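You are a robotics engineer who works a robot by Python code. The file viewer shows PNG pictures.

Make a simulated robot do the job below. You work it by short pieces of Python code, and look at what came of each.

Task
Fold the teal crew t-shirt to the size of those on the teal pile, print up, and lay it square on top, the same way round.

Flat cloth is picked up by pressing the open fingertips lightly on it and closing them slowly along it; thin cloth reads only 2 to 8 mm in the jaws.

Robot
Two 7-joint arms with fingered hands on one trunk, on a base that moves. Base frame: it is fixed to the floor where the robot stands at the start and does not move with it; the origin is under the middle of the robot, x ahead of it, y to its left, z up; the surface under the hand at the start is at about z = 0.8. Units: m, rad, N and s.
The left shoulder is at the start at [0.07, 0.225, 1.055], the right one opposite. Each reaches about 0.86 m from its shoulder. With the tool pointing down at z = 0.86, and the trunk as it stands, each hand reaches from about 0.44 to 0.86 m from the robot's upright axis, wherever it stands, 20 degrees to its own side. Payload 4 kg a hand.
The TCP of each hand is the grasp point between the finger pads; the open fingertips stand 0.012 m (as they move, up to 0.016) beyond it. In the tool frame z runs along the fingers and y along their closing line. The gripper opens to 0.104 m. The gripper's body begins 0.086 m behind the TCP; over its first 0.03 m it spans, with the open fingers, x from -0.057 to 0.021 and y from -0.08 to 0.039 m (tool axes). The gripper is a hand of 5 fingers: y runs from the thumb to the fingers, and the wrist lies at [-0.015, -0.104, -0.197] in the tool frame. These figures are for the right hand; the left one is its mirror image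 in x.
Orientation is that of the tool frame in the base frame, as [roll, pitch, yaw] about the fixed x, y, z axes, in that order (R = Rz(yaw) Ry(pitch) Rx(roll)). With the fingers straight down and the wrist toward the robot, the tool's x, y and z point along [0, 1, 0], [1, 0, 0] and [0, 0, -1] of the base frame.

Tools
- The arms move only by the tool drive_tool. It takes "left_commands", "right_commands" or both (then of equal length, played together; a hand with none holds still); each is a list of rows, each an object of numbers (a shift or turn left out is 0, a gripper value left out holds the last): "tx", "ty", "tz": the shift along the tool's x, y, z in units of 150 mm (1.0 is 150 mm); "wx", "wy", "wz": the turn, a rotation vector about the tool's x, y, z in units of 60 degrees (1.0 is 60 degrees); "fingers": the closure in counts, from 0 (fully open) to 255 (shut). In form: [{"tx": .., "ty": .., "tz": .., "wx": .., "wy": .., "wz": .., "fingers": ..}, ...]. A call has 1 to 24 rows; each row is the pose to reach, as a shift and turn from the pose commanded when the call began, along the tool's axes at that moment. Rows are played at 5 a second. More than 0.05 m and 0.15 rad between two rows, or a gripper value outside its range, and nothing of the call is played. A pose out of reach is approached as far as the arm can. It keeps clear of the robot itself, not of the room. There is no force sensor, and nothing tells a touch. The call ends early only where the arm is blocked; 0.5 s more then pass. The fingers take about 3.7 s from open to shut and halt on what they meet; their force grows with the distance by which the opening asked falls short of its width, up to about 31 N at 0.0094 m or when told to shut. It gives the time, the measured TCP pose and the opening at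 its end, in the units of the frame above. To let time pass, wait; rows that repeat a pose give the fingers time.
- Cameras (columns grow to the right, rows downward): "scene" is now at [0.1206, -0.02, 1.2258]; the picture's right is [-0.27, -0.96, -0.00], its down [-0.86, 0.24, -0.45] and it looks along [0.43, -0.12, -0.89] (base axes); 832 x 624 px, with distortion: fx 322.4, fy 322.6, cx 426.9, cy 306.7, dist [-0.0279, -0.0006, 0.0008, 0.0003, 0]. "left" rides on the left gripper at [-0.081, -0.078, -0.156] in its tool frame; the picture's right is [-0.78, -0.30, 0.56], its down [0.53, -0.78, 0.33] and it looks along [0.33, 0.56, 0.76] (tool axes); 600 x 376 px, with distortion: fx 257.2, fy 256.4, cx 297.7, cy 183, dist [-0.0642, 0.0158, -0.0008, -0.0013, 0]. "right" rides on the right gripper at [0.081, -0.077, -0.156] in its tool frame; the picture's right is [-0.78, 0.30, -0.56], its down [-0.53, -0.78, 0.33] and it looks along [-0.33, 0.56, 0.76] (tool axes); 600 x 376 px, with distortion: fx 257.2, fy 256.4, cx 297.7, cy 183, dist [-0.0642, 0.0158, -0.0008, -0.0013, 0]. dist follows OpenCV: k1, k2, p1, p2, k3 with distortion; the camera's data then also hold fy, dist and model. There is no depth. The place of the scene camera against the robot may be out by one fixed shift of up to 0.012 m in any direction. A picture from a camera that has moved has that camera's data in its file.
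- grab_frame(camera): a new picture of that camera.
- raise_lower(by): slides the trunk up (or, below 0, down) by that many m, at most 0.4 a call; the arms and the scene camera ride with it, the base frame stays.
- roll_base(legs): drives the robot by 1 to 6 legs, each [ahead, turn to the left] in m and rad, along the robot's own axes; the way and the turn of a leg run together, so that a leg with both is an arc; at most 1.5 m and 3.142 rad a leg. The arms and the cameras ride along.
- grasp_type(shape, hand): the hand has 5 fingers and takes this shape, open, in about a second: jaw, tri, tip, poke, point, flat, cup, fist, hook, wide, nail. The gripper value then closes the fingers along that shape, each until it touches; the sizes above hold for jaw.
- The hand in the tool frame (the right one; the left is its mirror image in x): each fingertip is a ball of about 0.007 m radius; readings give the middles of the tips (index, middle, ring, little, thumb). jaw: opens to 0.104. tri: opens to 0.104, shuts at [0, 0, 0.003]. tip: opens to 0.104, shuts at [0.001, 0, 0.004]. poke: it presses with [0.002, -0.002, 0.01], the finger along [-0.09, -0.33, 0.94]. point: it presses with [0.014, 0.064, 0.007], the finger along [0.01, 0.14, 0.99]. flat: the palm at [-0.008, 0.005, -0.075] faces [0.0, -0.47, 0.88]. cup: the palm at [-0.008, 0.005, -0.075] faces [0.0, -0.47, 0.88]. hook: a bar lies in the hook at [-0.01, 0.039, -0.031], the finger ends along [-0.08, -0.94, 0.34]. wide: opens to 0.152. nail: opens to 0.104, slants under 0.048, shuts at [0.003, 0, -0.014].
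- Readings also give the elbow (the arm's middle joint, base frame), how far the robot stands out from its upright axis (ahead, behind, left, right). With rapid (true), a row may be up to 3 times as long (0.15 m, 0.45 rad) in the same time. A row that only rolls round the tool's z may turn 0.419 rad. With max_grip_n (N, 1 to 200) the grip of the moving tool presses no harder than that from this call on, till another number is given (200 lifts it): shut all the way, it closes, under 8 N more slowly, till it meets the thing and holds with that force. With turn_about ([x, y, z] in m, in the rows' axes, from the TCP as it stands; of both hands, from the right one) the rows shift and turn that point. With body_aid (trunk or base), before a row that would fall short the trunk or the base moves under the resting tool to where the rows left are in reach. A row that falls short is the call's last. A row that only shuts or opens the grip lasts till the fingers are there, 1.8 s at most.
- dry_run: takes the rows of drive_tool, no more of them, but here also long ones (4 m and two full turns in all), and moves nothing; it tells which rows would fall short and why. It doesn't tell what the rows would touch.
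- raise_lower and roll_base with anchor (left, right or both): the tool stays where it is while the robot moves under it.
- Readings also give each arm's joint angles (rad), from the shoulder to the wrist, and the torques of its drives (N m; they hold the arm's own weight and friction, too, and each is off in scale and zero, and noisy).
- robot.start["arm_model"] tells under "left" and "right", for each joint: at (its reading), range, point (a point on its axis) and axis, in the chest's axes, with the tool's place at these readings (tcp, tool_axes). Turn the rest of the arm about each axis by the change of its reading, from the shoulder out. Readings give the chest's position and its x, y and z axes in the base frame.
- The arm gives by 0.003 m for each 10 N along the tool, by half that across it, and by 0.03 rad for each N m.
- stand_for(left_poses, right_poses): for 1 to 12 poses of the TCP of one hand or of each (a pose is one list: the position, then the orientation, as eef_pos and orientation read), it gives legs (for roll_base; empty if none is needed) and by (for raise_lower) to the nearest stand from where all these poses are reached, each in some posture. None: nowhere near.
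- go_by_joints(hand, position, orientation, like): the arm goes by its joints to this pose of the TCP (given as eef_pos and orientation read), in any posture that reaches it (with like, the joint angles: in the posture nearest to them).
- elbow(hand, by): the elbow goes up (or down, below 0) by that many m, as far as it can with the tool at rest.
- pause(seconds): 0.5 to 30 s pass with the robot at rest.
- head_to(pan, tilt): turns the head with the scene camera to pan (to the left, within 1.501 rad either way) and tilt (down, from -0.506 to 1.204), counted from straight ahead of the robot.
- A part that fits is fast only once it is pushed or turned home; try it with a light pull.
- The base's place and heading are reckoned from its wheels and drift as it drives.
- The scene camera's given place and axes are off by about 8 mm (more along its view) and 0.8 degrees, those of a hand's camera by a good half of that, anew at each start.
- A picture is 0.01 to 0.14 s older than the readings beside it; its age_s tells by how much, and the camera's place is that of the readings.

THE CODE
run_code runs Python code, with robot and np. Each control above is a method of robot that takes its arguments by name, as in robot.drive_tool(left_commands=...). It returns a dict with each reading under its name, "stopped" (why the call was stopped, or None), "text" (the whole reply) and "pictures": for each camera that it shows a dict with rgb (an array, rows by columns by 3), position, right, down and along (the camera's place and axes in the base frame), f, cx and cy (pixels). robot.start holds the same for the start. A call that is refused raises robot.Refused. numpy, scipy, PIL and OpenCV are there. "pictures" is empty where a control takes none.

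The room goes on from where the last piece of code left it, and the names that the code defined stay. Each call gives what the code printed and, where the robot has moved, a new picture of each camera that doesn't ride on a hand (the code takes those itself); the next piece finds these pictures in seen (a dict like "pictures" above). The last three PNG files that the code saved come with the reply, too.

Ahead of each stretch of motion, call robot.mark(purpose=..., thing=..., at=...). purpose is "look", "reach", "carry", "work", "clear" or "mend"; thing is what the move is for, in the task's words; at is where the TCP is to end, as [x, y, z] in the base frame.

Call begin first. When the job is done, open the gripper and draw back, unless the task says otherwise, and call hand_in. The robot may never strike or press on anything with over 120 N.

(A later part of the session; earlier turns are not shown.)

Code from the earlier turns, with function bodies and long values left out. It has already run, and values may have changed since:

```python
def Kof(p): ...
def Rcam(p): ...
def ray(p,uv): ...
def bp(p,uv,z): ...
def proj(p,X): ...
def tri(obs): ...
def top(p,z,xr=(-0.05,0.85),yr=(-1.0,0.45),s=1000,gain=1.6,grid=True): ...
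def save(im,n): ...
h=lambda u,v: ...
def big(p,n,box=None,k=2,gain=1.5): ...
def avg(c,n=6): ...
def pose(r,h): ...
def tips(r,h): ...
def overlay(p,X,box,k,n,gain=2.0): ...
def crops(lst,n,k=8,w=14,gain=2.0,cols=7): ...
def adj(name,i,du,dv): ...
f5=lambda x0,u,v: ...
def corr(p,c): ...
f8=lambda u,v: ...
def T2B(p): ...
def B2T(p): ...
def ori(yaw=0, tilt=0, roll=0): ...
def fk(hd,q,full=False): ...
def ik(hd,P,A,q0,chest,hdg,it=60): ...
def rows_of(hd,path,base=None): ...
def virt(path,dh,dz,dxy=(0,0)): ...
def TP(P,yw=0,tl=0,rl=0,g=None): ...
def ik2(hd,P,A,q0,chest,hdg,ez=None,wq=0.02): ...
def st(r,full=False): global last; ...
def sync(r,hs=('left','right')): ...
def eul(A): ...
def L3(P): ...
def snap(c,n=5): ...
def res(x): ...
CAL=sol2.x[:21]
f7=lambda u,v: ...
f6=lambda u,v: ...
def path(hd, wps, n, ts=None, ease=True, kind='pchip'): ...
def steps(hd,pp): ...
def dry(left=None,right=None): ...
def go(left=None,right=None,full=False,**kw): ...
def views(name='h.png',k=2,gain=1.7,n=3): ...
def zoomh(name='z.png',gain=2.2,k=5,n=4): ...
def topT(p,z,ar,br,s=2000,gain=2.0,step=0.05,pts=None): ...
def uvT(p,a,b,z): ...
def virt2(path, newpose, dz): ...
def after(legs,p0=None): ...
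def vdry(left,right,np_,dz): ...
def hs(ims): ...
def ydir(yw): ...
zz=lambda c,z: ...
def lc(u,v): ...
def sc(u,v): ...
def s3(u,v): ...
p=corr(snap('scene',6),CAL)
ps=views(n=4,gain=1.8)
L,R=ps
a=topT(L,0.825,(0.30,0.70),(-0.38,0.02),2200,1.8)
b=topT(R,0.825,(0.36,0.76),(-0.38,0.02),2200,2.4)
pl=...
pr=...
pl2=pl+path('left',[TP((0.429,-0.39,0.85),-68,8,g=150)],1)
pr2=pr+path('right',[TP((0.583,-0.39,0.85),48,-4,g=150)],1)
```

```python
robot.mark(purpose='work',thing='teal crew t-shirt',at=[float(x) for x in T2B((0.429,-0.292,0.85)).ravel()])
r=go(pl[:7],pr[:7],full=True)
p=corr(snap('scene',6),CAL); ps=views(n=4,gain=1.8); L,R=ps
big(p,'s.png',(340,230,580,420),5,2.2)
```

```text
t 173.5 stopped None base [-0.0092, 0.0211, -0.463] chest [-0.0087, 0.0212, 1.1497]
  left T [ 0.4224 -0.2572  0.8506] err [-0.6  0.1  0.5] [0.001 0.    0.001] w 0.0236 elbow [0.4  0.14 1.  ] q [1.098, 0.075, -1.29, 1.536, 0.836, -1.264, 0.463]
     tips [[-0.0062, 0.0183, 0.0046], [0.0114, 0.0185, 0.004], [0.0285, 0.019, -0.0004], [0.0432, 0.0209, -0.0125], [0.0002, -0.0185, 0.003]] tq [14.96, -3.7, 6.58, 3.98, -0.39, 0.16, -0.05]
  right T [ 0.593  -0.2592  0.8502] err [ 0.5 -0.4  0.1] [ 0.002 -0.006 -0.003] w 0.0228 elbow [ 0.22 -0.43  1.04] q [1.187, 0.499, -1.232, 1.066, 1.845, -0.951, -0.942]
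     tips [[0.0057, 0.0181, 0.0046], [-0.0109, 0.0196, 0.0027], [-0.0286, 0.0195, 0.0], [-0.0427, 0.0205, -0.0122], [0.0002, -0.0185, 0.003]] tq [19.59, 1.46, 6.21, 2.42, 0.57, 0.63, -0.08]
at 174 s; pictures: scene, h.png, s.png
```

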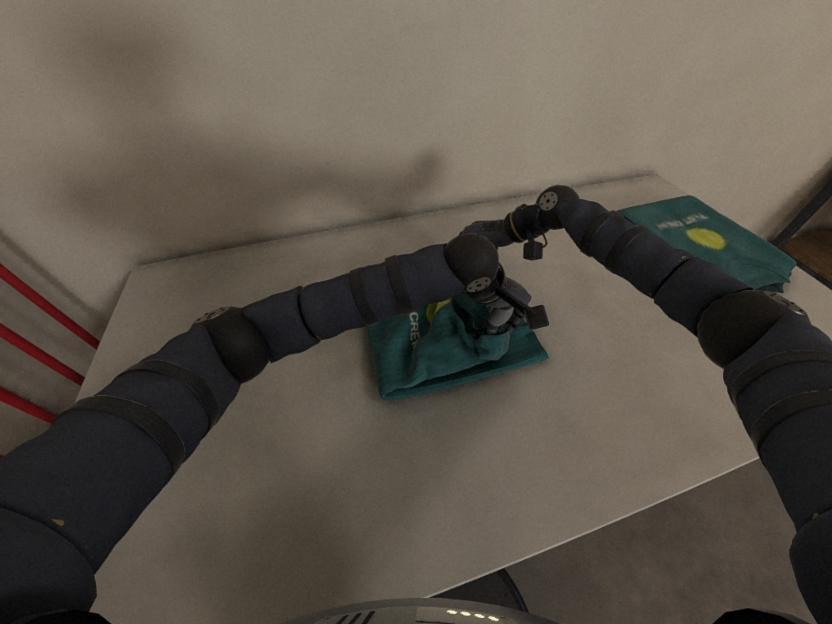

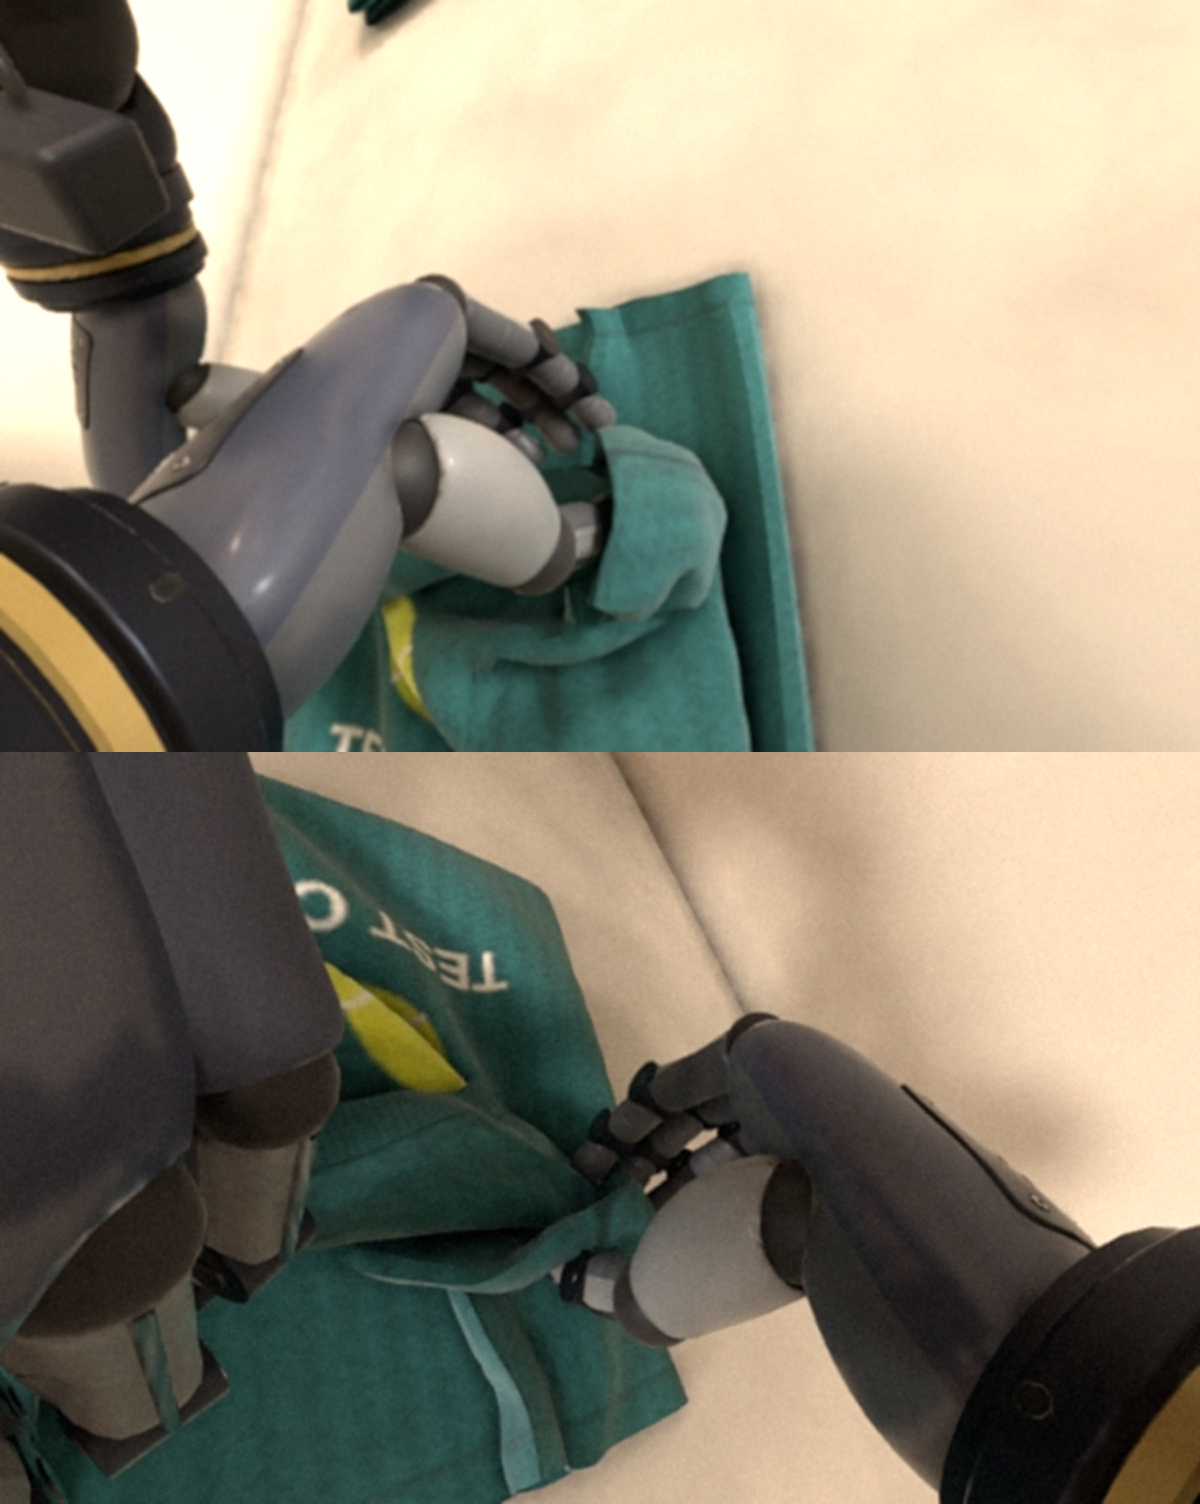

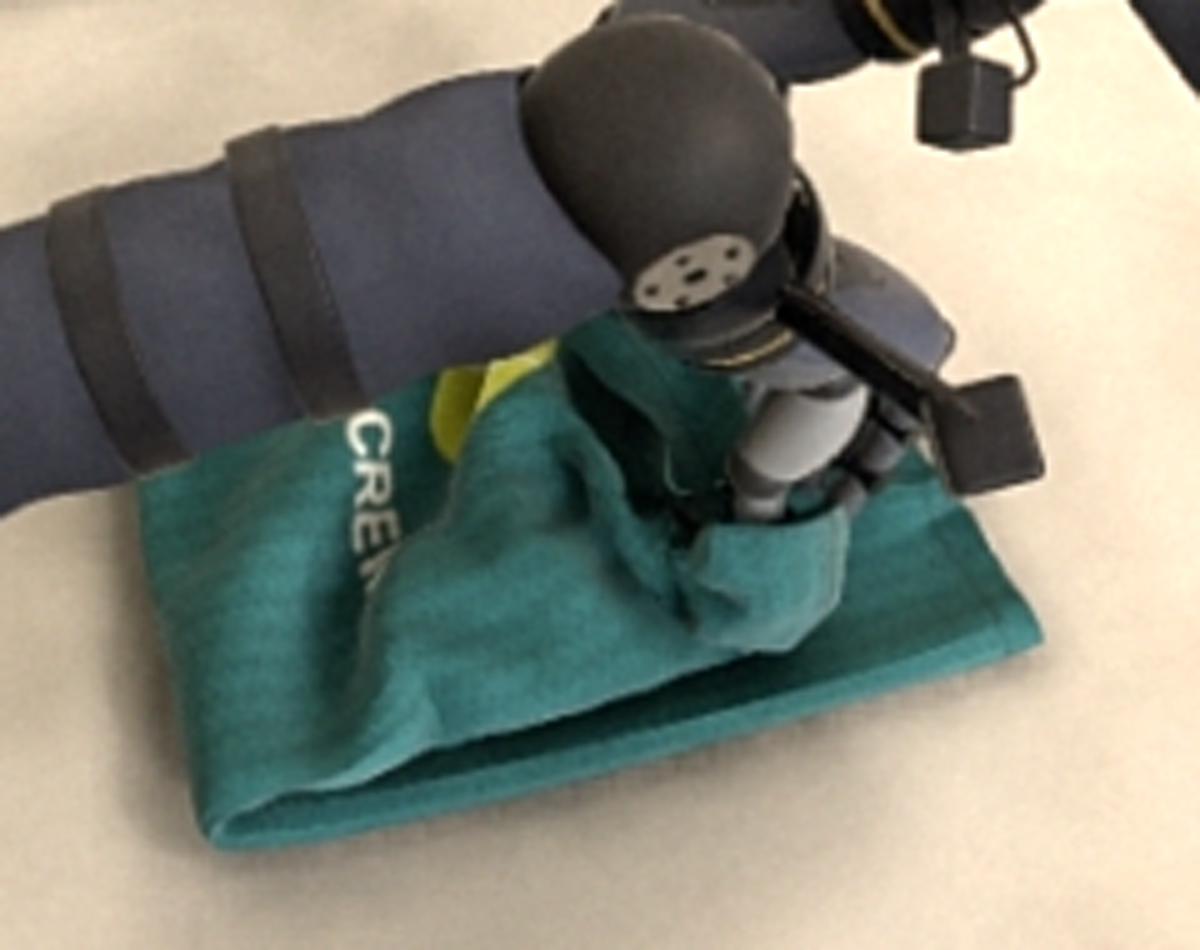

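```python
pl=path('left',[TP((0.426,-0.285,0.846),-68,5,g=160),TP((0.426,-0.325,0.843),-68,10,g=135)],9,ease=False)
pr=path('right',[TP((0.586,-0.285,0.845),52,-1,g=160),TP((0.583,-0.325,0.842),50,-8,g=135)],9,ease=False)
dry(pl,pr)
r=go(pl,pr,full=True)
p=corr(snap('scene',6),CAL); ps=views(n=4,gain=1.8); L,R=ps
big(p,'s.png',(340,230,580,420),5,2.2)
```

```text
every row is in reach
left max step [0.01  0.046]
right max step [0.01  0.052]
t 175.8 stopped None base [-0.0092, 0.0211, -0.463] chest [-0.0086, 0.0211, 1.1488]
  left T [ 0.4259 -0.3251  0.843 ] err [-0.1 -0.1  0. ] [ 0.003 -0.001 -0.001] w 0.0486 elbow [0.39 0.12 0.98] q [1.026, 0.002, -1.312, 1.45, 0.616, -0.991, 0.52]
     tips [[-0.0059, 0.0309, 0.0042], [0.0108, 0.0315, 0.0039], [0.0279, 0.0304, 0.0], [0.0428, 0.0345, -0.012], [-0.0003, -0.0317, 0.003]] tq [14.43, -5.27, 6.91, 4.86, -0.54, 0.3, -0.02]
  right T [ 0.5829 -0.3251  0.8425] err [-0.1 -0.1  0.5] [-0.002 -0.004  0.004] w 0.0483 elbow [ 0.24 -0.42  1.08] q [1.316, 0.461, -1.361, 0.932, 1.686, -1.134, -0.801]
     tips [[0.0071, 0.0316, 0.0046], [-0.0109, 0.032, 0.004], [-0.0281, 0.0317, -0.0002], [-0.0428, 0.0332, -0.0122], [0.0002, -0.0322, 0.0038]] tq [20.0, 1.45, 5.99, 1.85, 0.26, 0.59, -0.06]
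at 176 s; pictures: scene, h.png, s.png
```

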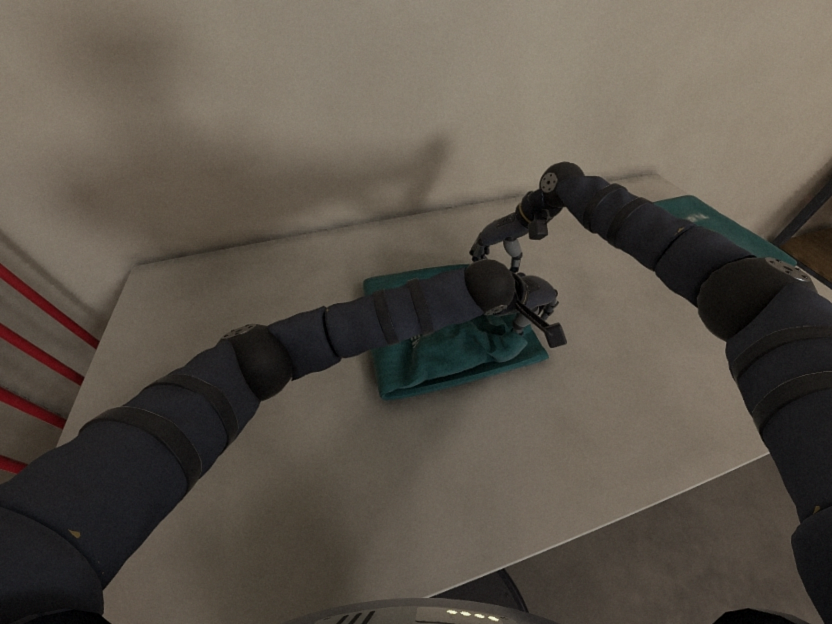

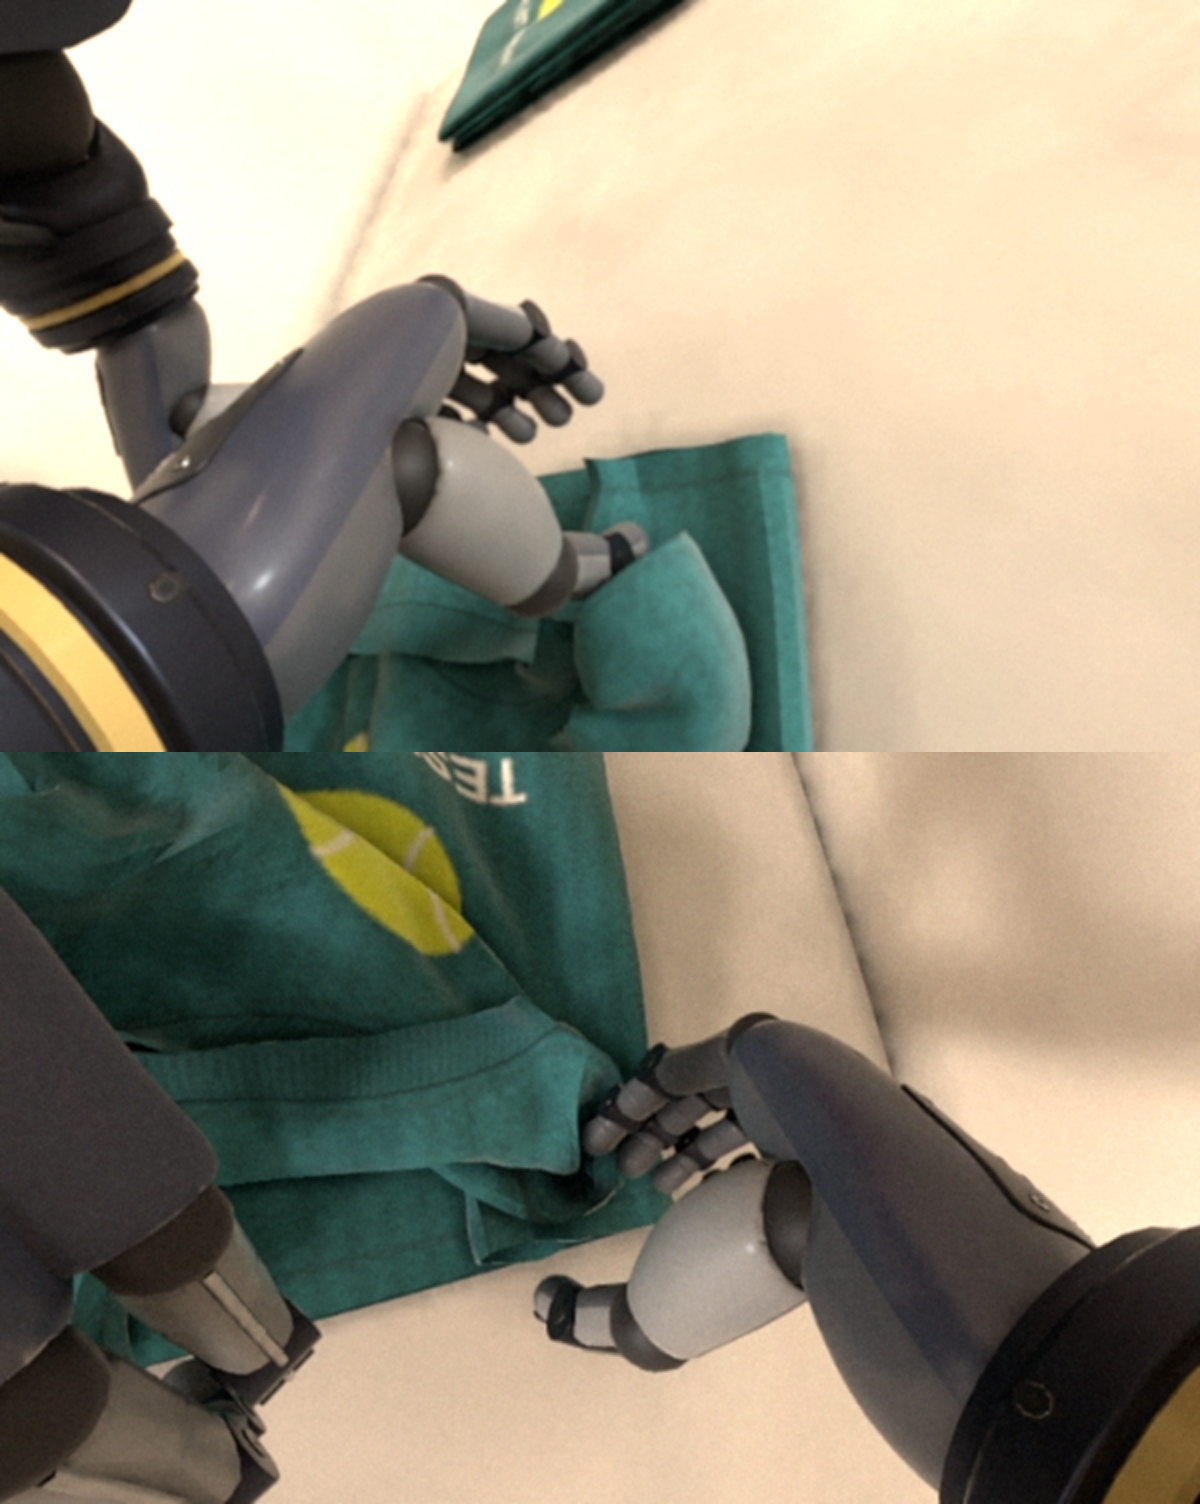

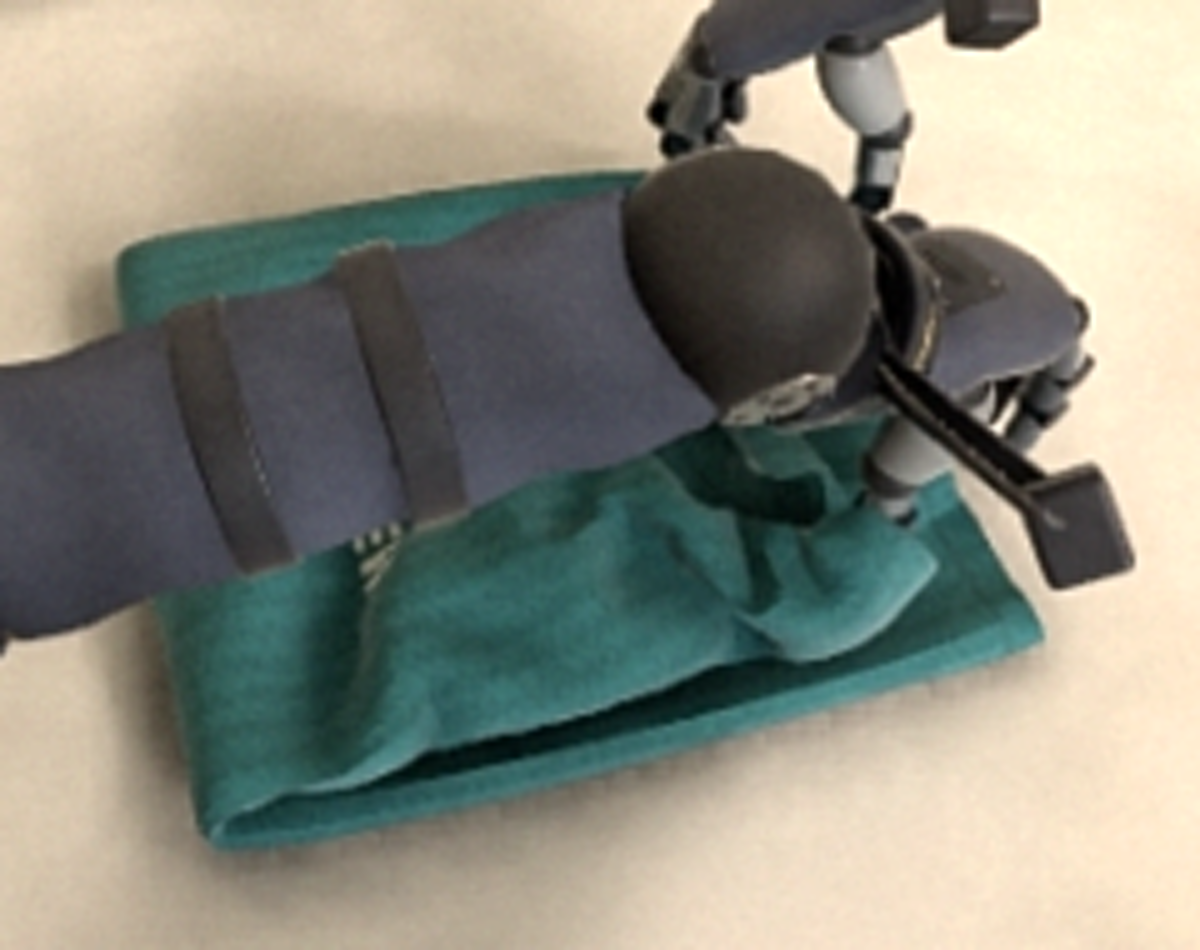

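```python
a=topT(L,0.835,(0.34,0.68),(-0.38,-0.12),3000,1.8); b=topT(R,0.835,(0.34,0.68),(-0.38,-0.12),3000,2.2)
save(hs([a,b]),'u.png')
print(B2T(tips(r,'left')).round(3)); print(B2T(tips(r,'right')).round(3))
def s5(u,v): return (340+(u+.5)/5-.5,230+(v+.5)/5-.5)
def T3(o): return B2T(o[0]).round(3),o[1]
print('near corner',T3(tri([(L,h(685,532)),(p,s5(937,563))])))
print('near collar tip',T3(tri([(L,h(533,660)),(p,s5(815,520))])))
```

```text
[[ 0.432 -0.356  0.844]
 [ 0.448 -0.35   0.845]
 [ 0.463 -0.342  0.848]
 [ 0.478 -0.339  0.861]
 [ 0.414 -0.297  0.835]]
[[ 0.597 -0.297  0.834]
 [ 0.611 -0.308  0.834]
 [ 0.625 -0.319  0.838]
 [ 0.638 -0.326  0.85 ]
 [ 0.562 -0.35   0.843]]
near corner (array([ 0.387, -0.296,  0.847]), [0.0005, 0.0005])
near collar tip (array([ 0.41 , -0.256,  0.871]), [0.0064, 0.0064])
at 176 s; pictures: u.png
```

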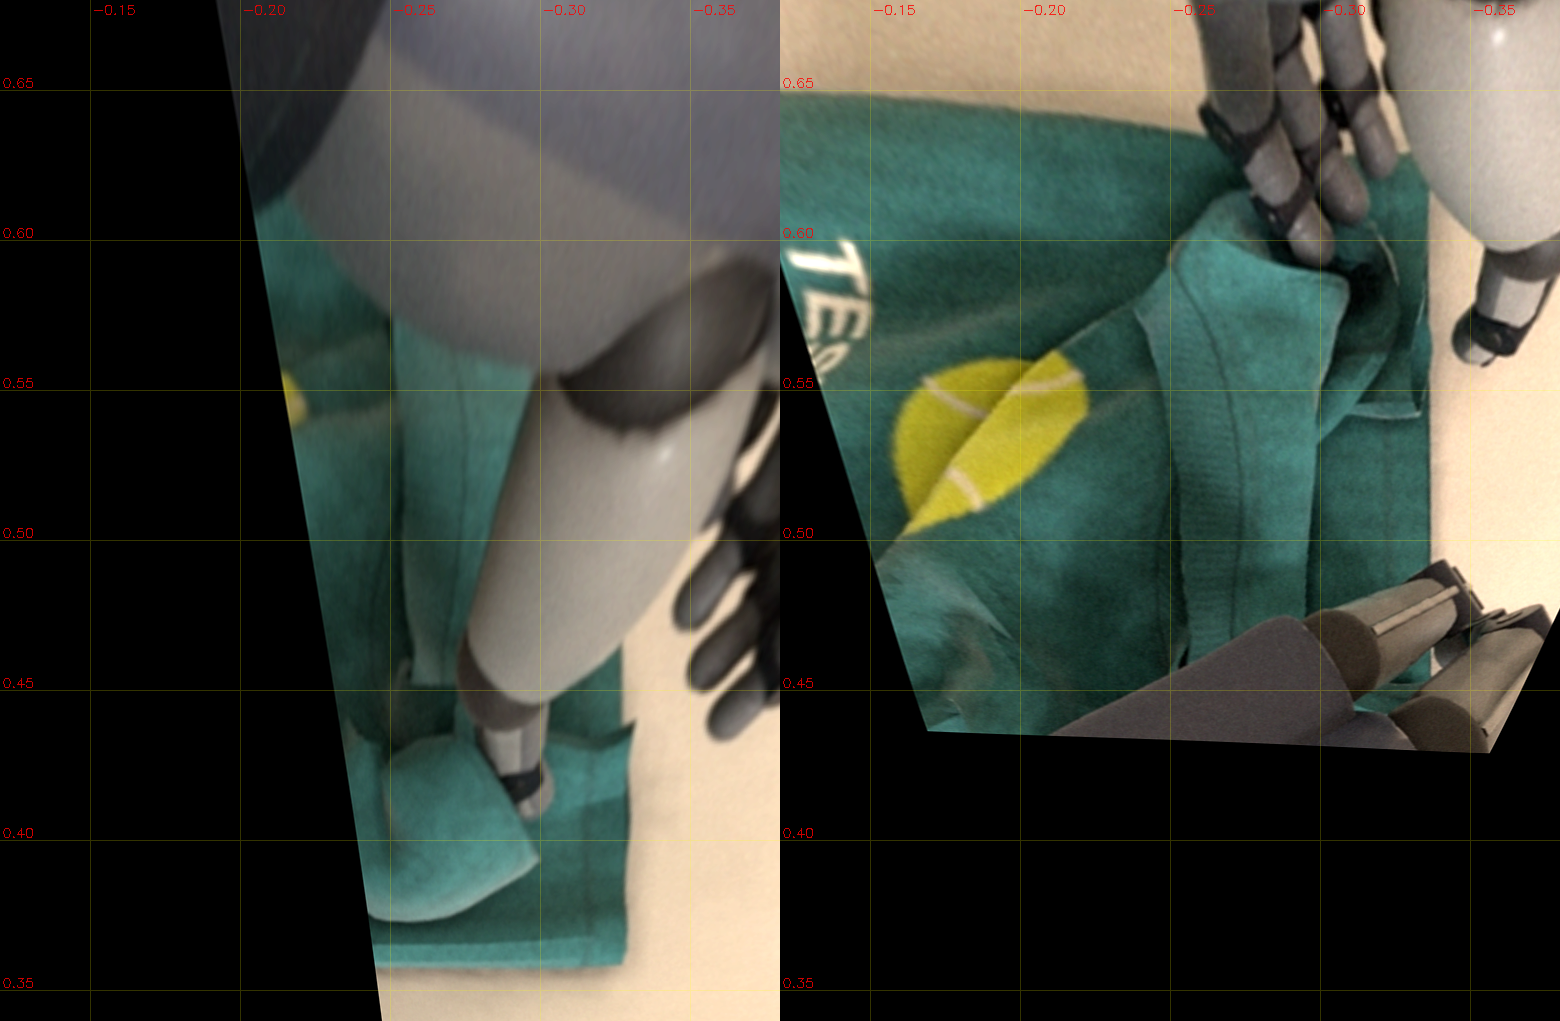

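```python
robot.mark(purpose='mend',thing='teal crew t-shirt',at=[float(x) for x in T2B((0.585,-0.26,0.92)).ravel()])
pl=path('left',[TP((0.420,-0.325,0.875),-68,8,g=135),TP((0.41,-0.24,0.93),-66,4,g=135)],8)
pr=path('right',[TP((0.585,-0.325,0.875),50,-6,g=135),TP((0.59,-0.27,0.92),52,0,g=135)],8)
dry(pl,pr)
r=go(pl,pr)
p=corr(snap('scene',6),CAL); ps=views(n=4,gain=1.8); L,R=ps
big(p,'s.png',(340,230,580,420),5,2.2)
a=topT(L,0.83,(0.32,0.70),(-0.40,0.0),2200,1.8); b=topT(R,0.83,(0.32,0.70),(-0.40,0.0),2200,2.2)
save(hs([a,b]),'u.png')
```

```text
every row is in reach
left max step [0.023 0.017]
right max step [0.016 0.024]
t 177.9 stopped None base [-0.0092, 0.0211, -0.463] chest [-0.0086, 0.0213, 1.1487]
  left T [ 0.4098 -0.2399  0.9301] err [-0.2  0.1  0.1] [-0.002 -0.     0.001] w 0.0486 elbow [0.42 0.17 1.02] q [1.143, 0.169, -1.208, 1.808, 0.792, -1.332, 0.607]
  right T [ 0.5898 -0.2694  0.9204] err [-0.2  0.6  0.4] [-0.001 -0.005 -0.   ] w 0.0483 elbow [ 0.23 -0.43  1.1 ] q [1.384, 0.49, -1.311, 1.108, 1.737, -1.122, -0.686]
at 178 s; pictures: scene, h.png, s.png, u.png
```

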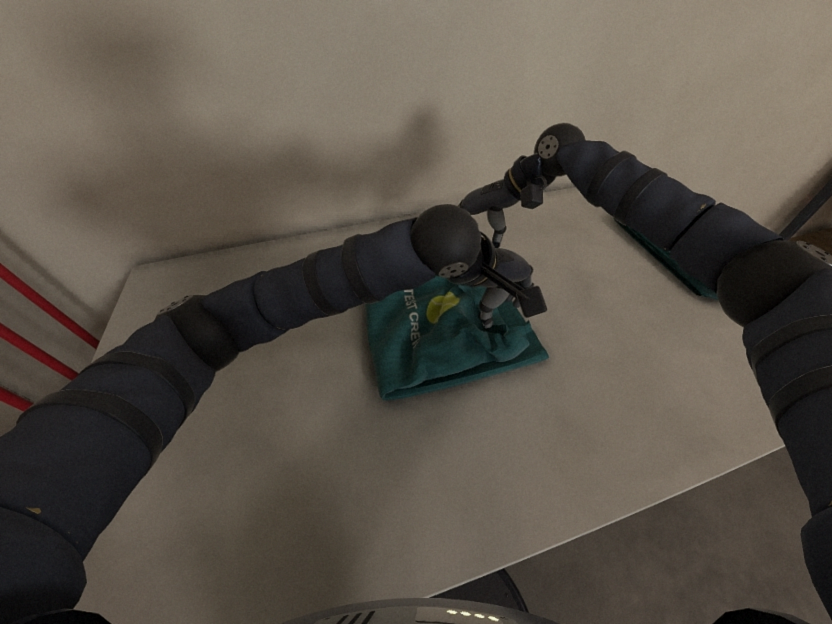

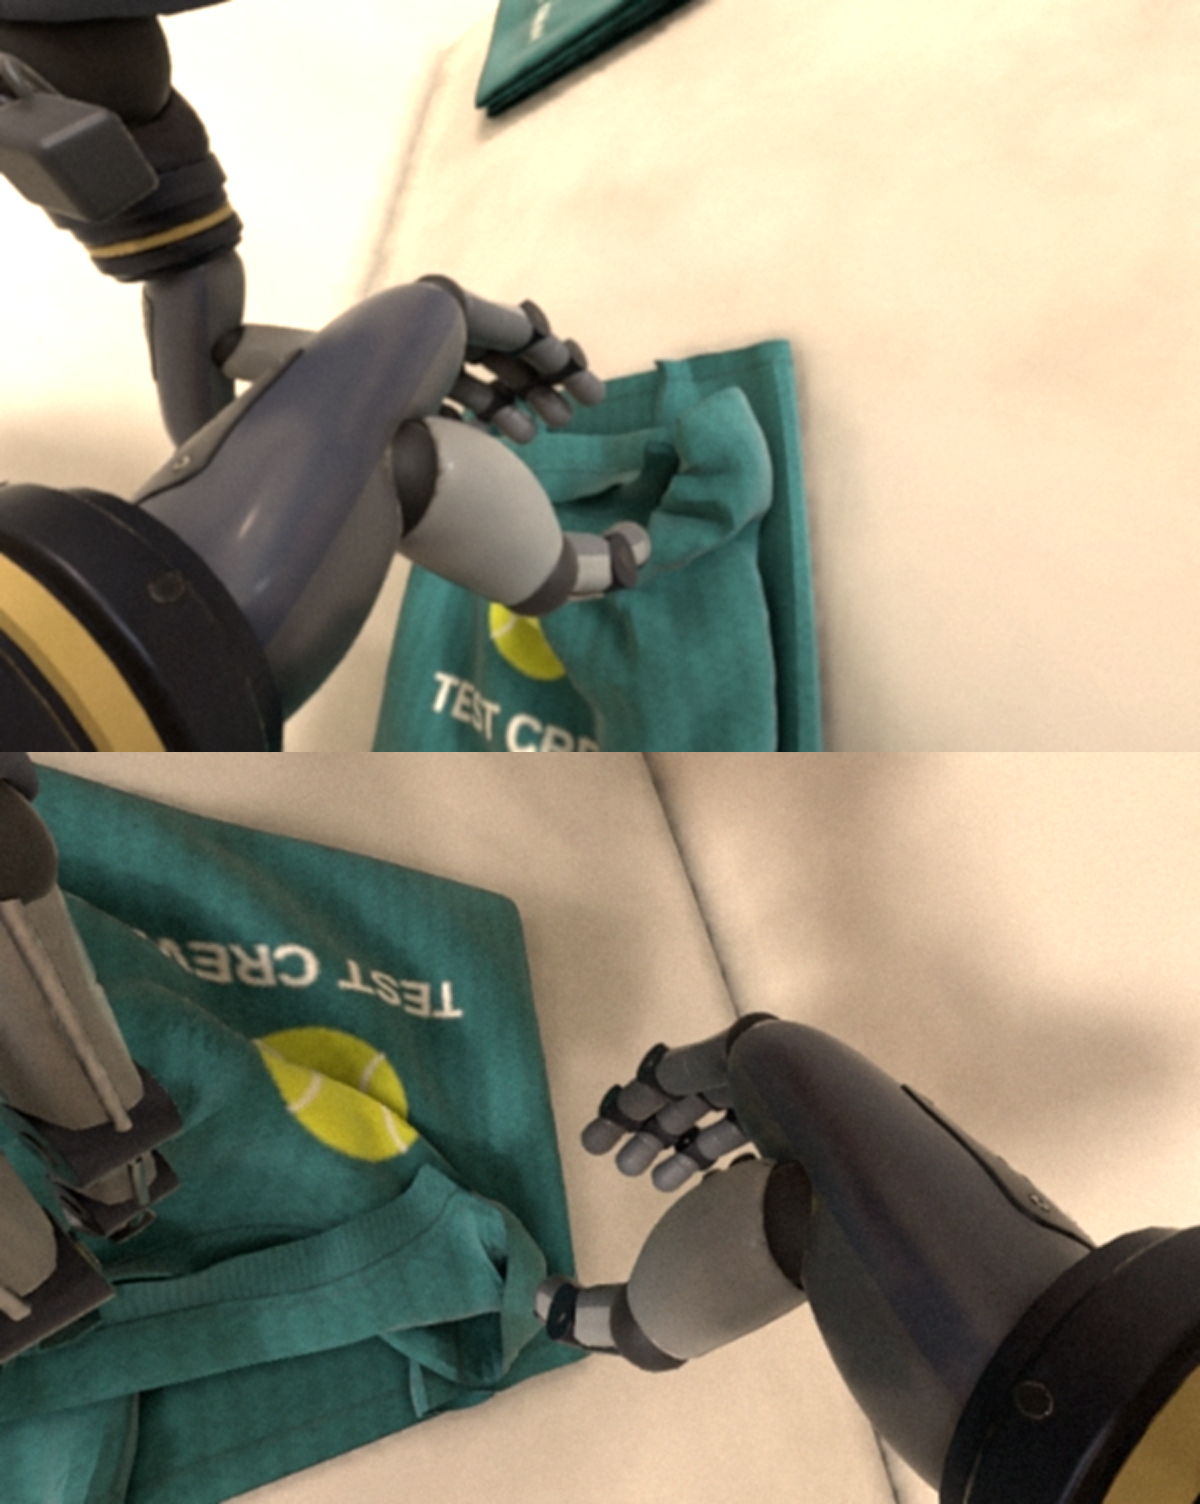

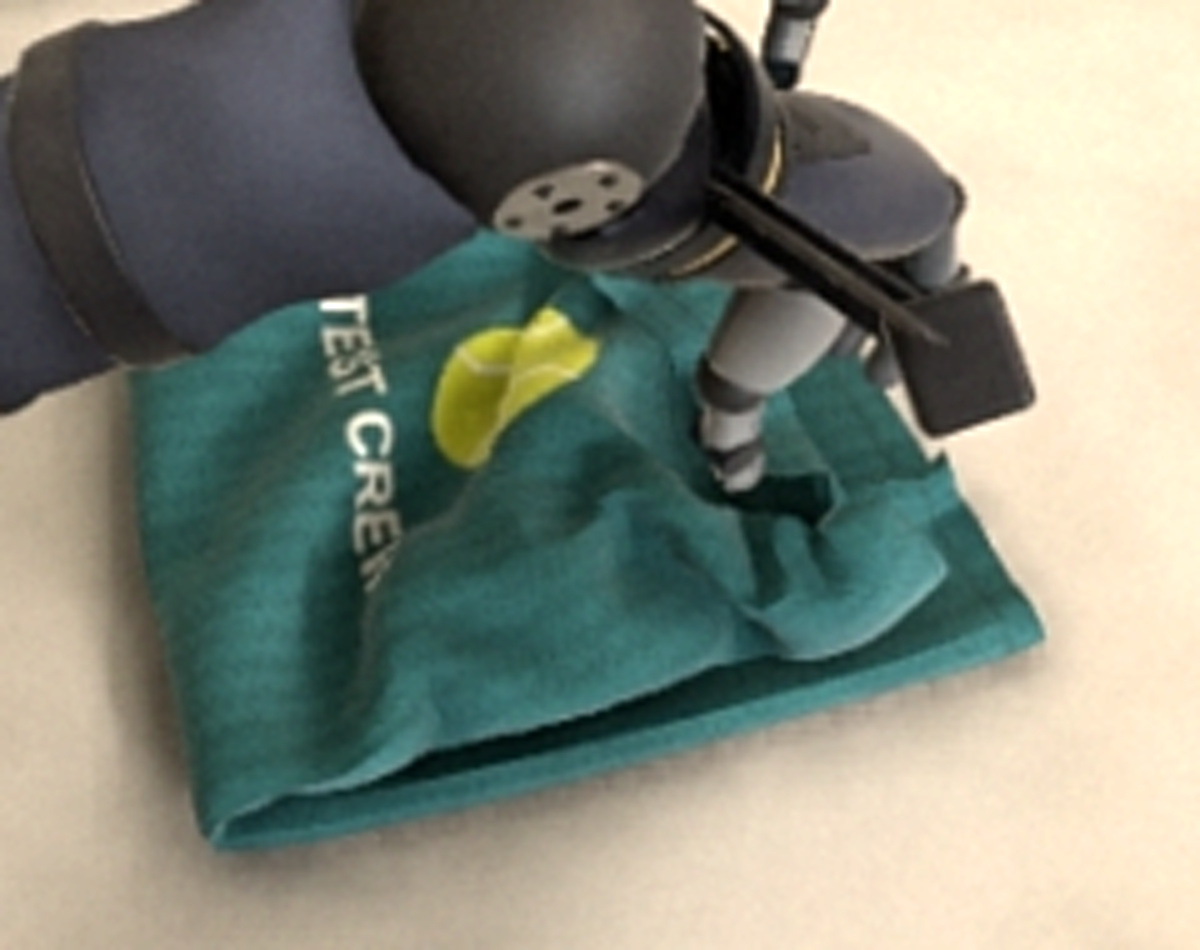

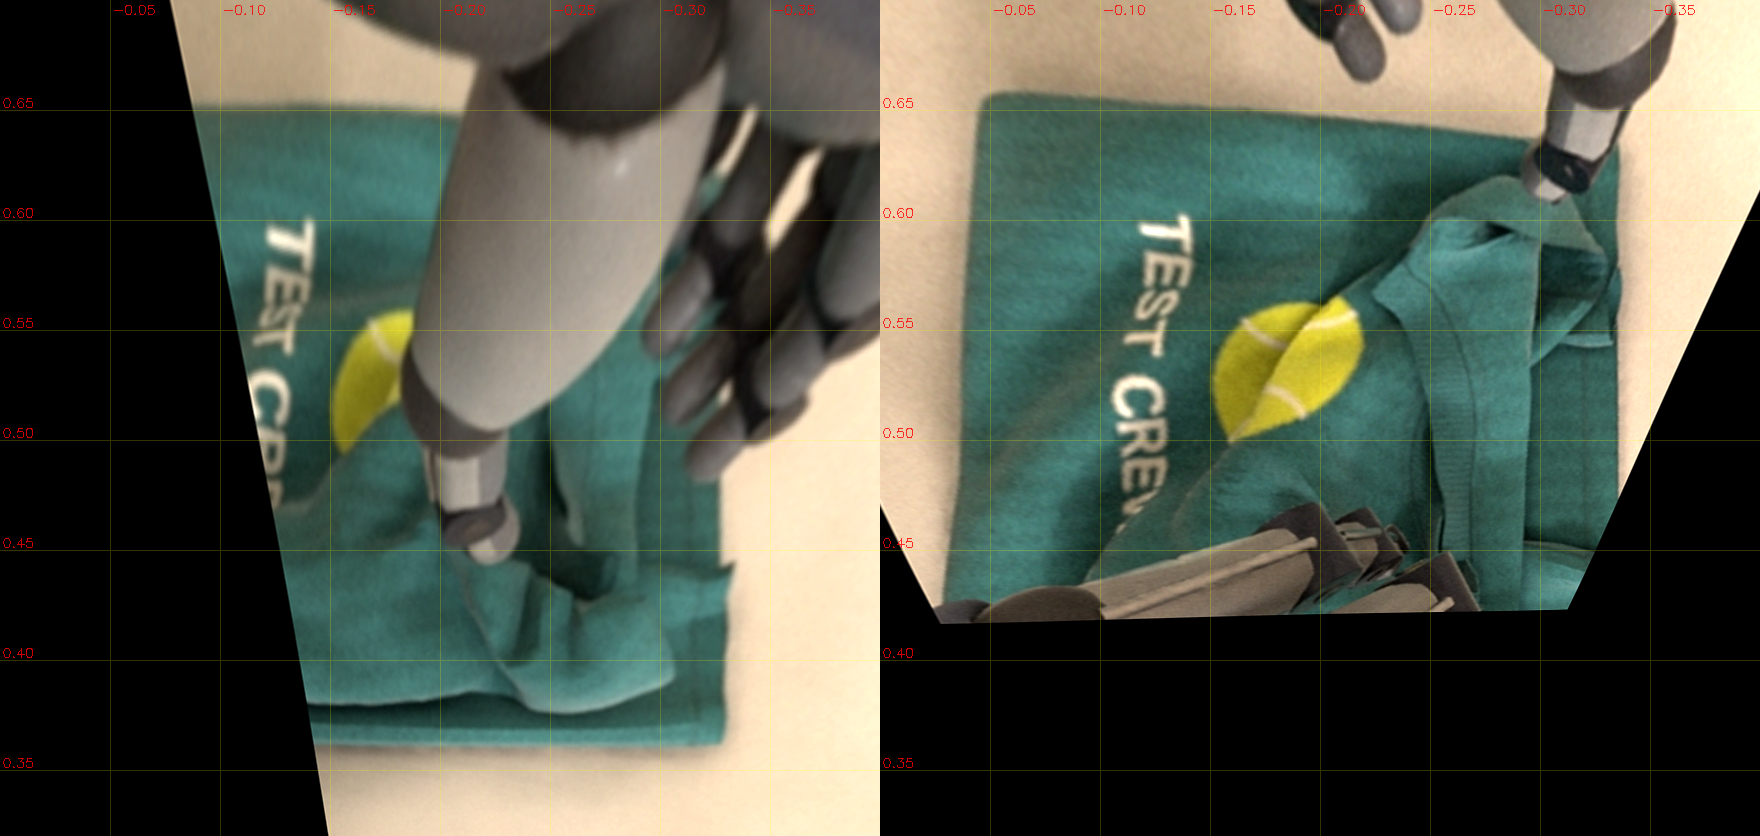

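```python
hr=lambda u,v:h(u,v-752)
print('ball near end',T3(tri([(R,hr(253,1040)),(p,s5(478,467))])))
print('ball far end',T3(tri([(R,hr(420,1143)),(p,s5(553,308))])))
print('ball stripe',T3(tri([(R,hr(384,1055)),(p,s5(455,352)),(L,h(492,638))])))
print('ball stripe2',T3(tri([(R,hr(293,1108)),(p,s5(578,380))])))
print('C',T3(tri([(R,hr(298,965)),(p,s5(370,433)),(L,h(524,735))])))
print('collar tip far',T3(tri([(R,hr(424,1166)),(p,s5(598,287))])))
print('near corner',T3(tri([(L,h(738,388)),(p,s5(945,568))])))
print('near kink',T3(tri([(L,h(760,518)),(p,s5(748,615))])))
print('near collar tip',T3(tri([(L,h(640,475)),(p,s5(765,480))])))
big(R,'r.png',(130,160,330,350),6,2.4)
big(L,'l.png',(250,160,430,376),5,2.0)
```

```text
ball near end (array([ 0.498, -0.157,  0.823]), [0.0022, 0.0022])
ball far end (array([ 0.566, -0.213,  0.828]), [0.0013, 0.0013])
ball stripe (array([ 0.555, -0.166,  0.828]), [0.002, 0.0017, 0.0008])
ball stripe2 (array([ 0.508, -0.201,  0.85 ]), [0.0024, 0.0024])
C (array([ 0.519, -0.12 ,  0.831]), [0.0023, 0.0005, 0.0018])
collar tip far (array([ 0.559, -0.229,  0.843]), [0.0024, 0.0024])
near corner (array([ 0.385, -0.298,  0.847]), [0.0003, 0.0003])
near kink (array([ 0.384, -0.228,  0.844]), [0.007, 0.007])
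near collar tip (array([ 0.456, -0.263,  0.824]), [0.0, 0.0])
at 178 s; pictures: r.png, l.png
```

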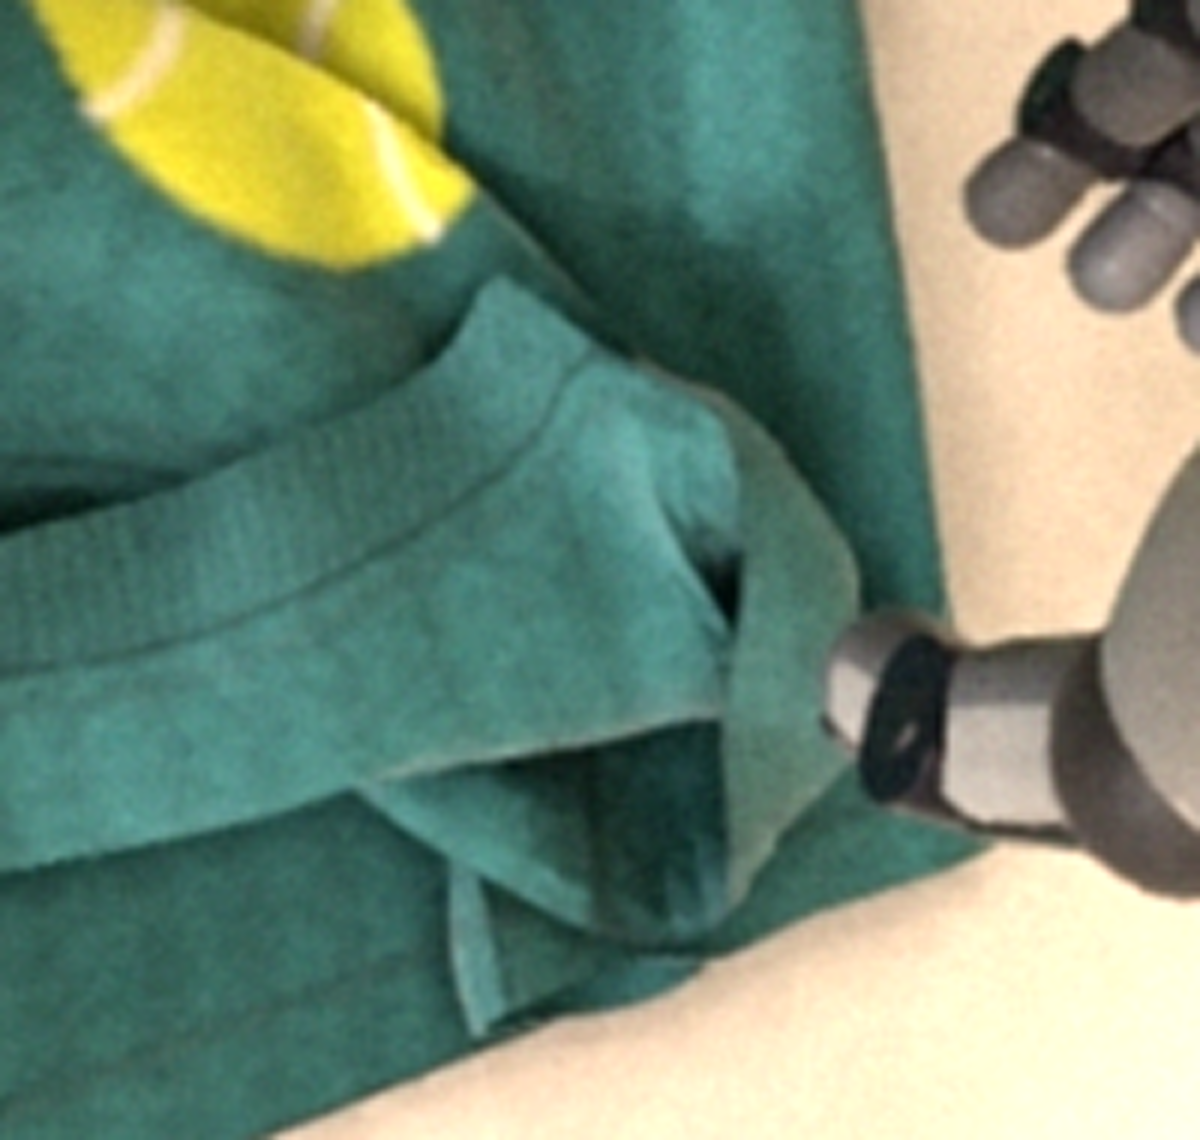

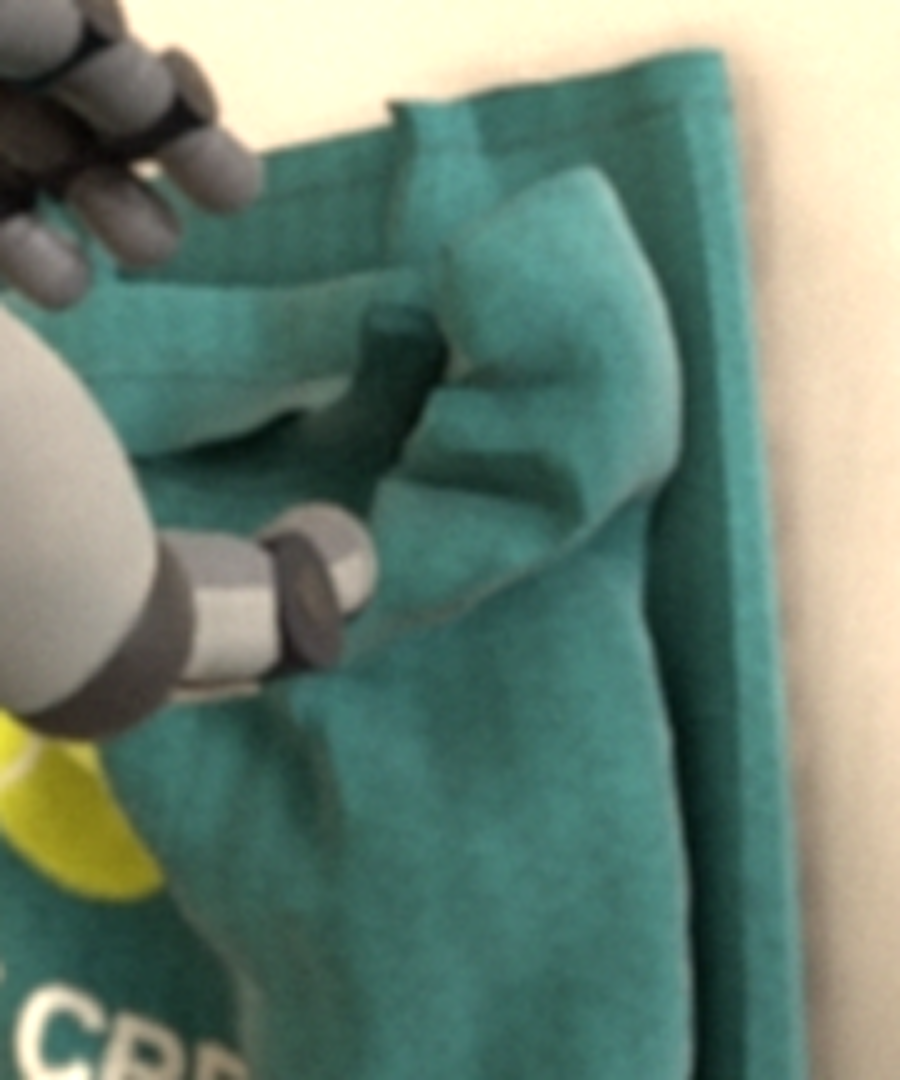

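```python
R0_,L0_,p0_=R,L,p
pl=path('left',[TP((0.403,-0.283,0.895),-35,0,g=120)],8)
pr=path('right',[TP((0.602,-0.30,0.905),22,0,g=150)],8)
dry(pl,pr)
# later poses
pl2=pl+[TP((0.403,-0.283,0.84),-35,0),TP((0.375,-0.31,0.87),-35,0),TP((0.372,-0.33,0.835),-35,0)]
pr2=pr+[TP((0.602,-0.30,0.85),22,0),TP((0.645,-0.31,0.87),22,0),TP((0.65,-0.33,0.835),22,0)]
dry(pl2,pr2)
```

```text
every row is in reach
left max step [0.009 0.084]
right max step [0.005 0.081]
every row is in reach
left max step [0.055 0.084]
right max step [0.055 0.081]
at 178 s; pictures: scene
```

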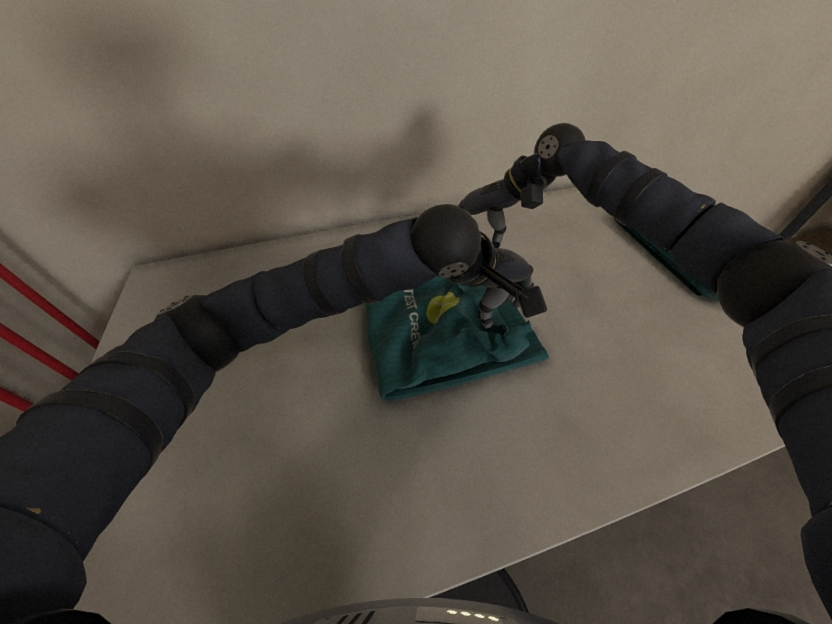

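```python
robot.mark(purpose='mend',thing='teal crew t-shirt',at=[float(x) for x in T2B((0.403,-0.283,0.895)).ravel()])
r=go(pl,pr)
p=corr(snap('scene',6),CAL); ps=views(n=4,gain=1.9); L,R=ps
big(R,'r.png',(130,160,330,350),6,2.4)
big(L,'l.png',(250,140,450,340),5,2.0)
```

```text
t 179.9 stopped None base [-0.0092, 0.0211, -0.463] chest [-0.009, 0.0209, 1.1493]
  left T [ 0.4026 -0.2833  0.8956] err [-0.4 -0.3  0.6] [ 0.001 -0.006 -0.001] w 0.0536 elbow [0.4  0.08 1.03] q [1.183, -0.08, -1.365, 1.592, 0.564, -1.576, 1.187]
  right T [ 0.6023 -0.3008  0.905 ] err [ 0.3 -0.8  0. ] [ 0.002 -0.008 -0.001] w 0.0435 elbow [ 0.22 -0.45  1.11] q [1.414, 0.579, -1.452, 1.269, 1.428, -0.909, 0.012]
at 180 s; pictures: scene, h.png, r.png, l.png
```

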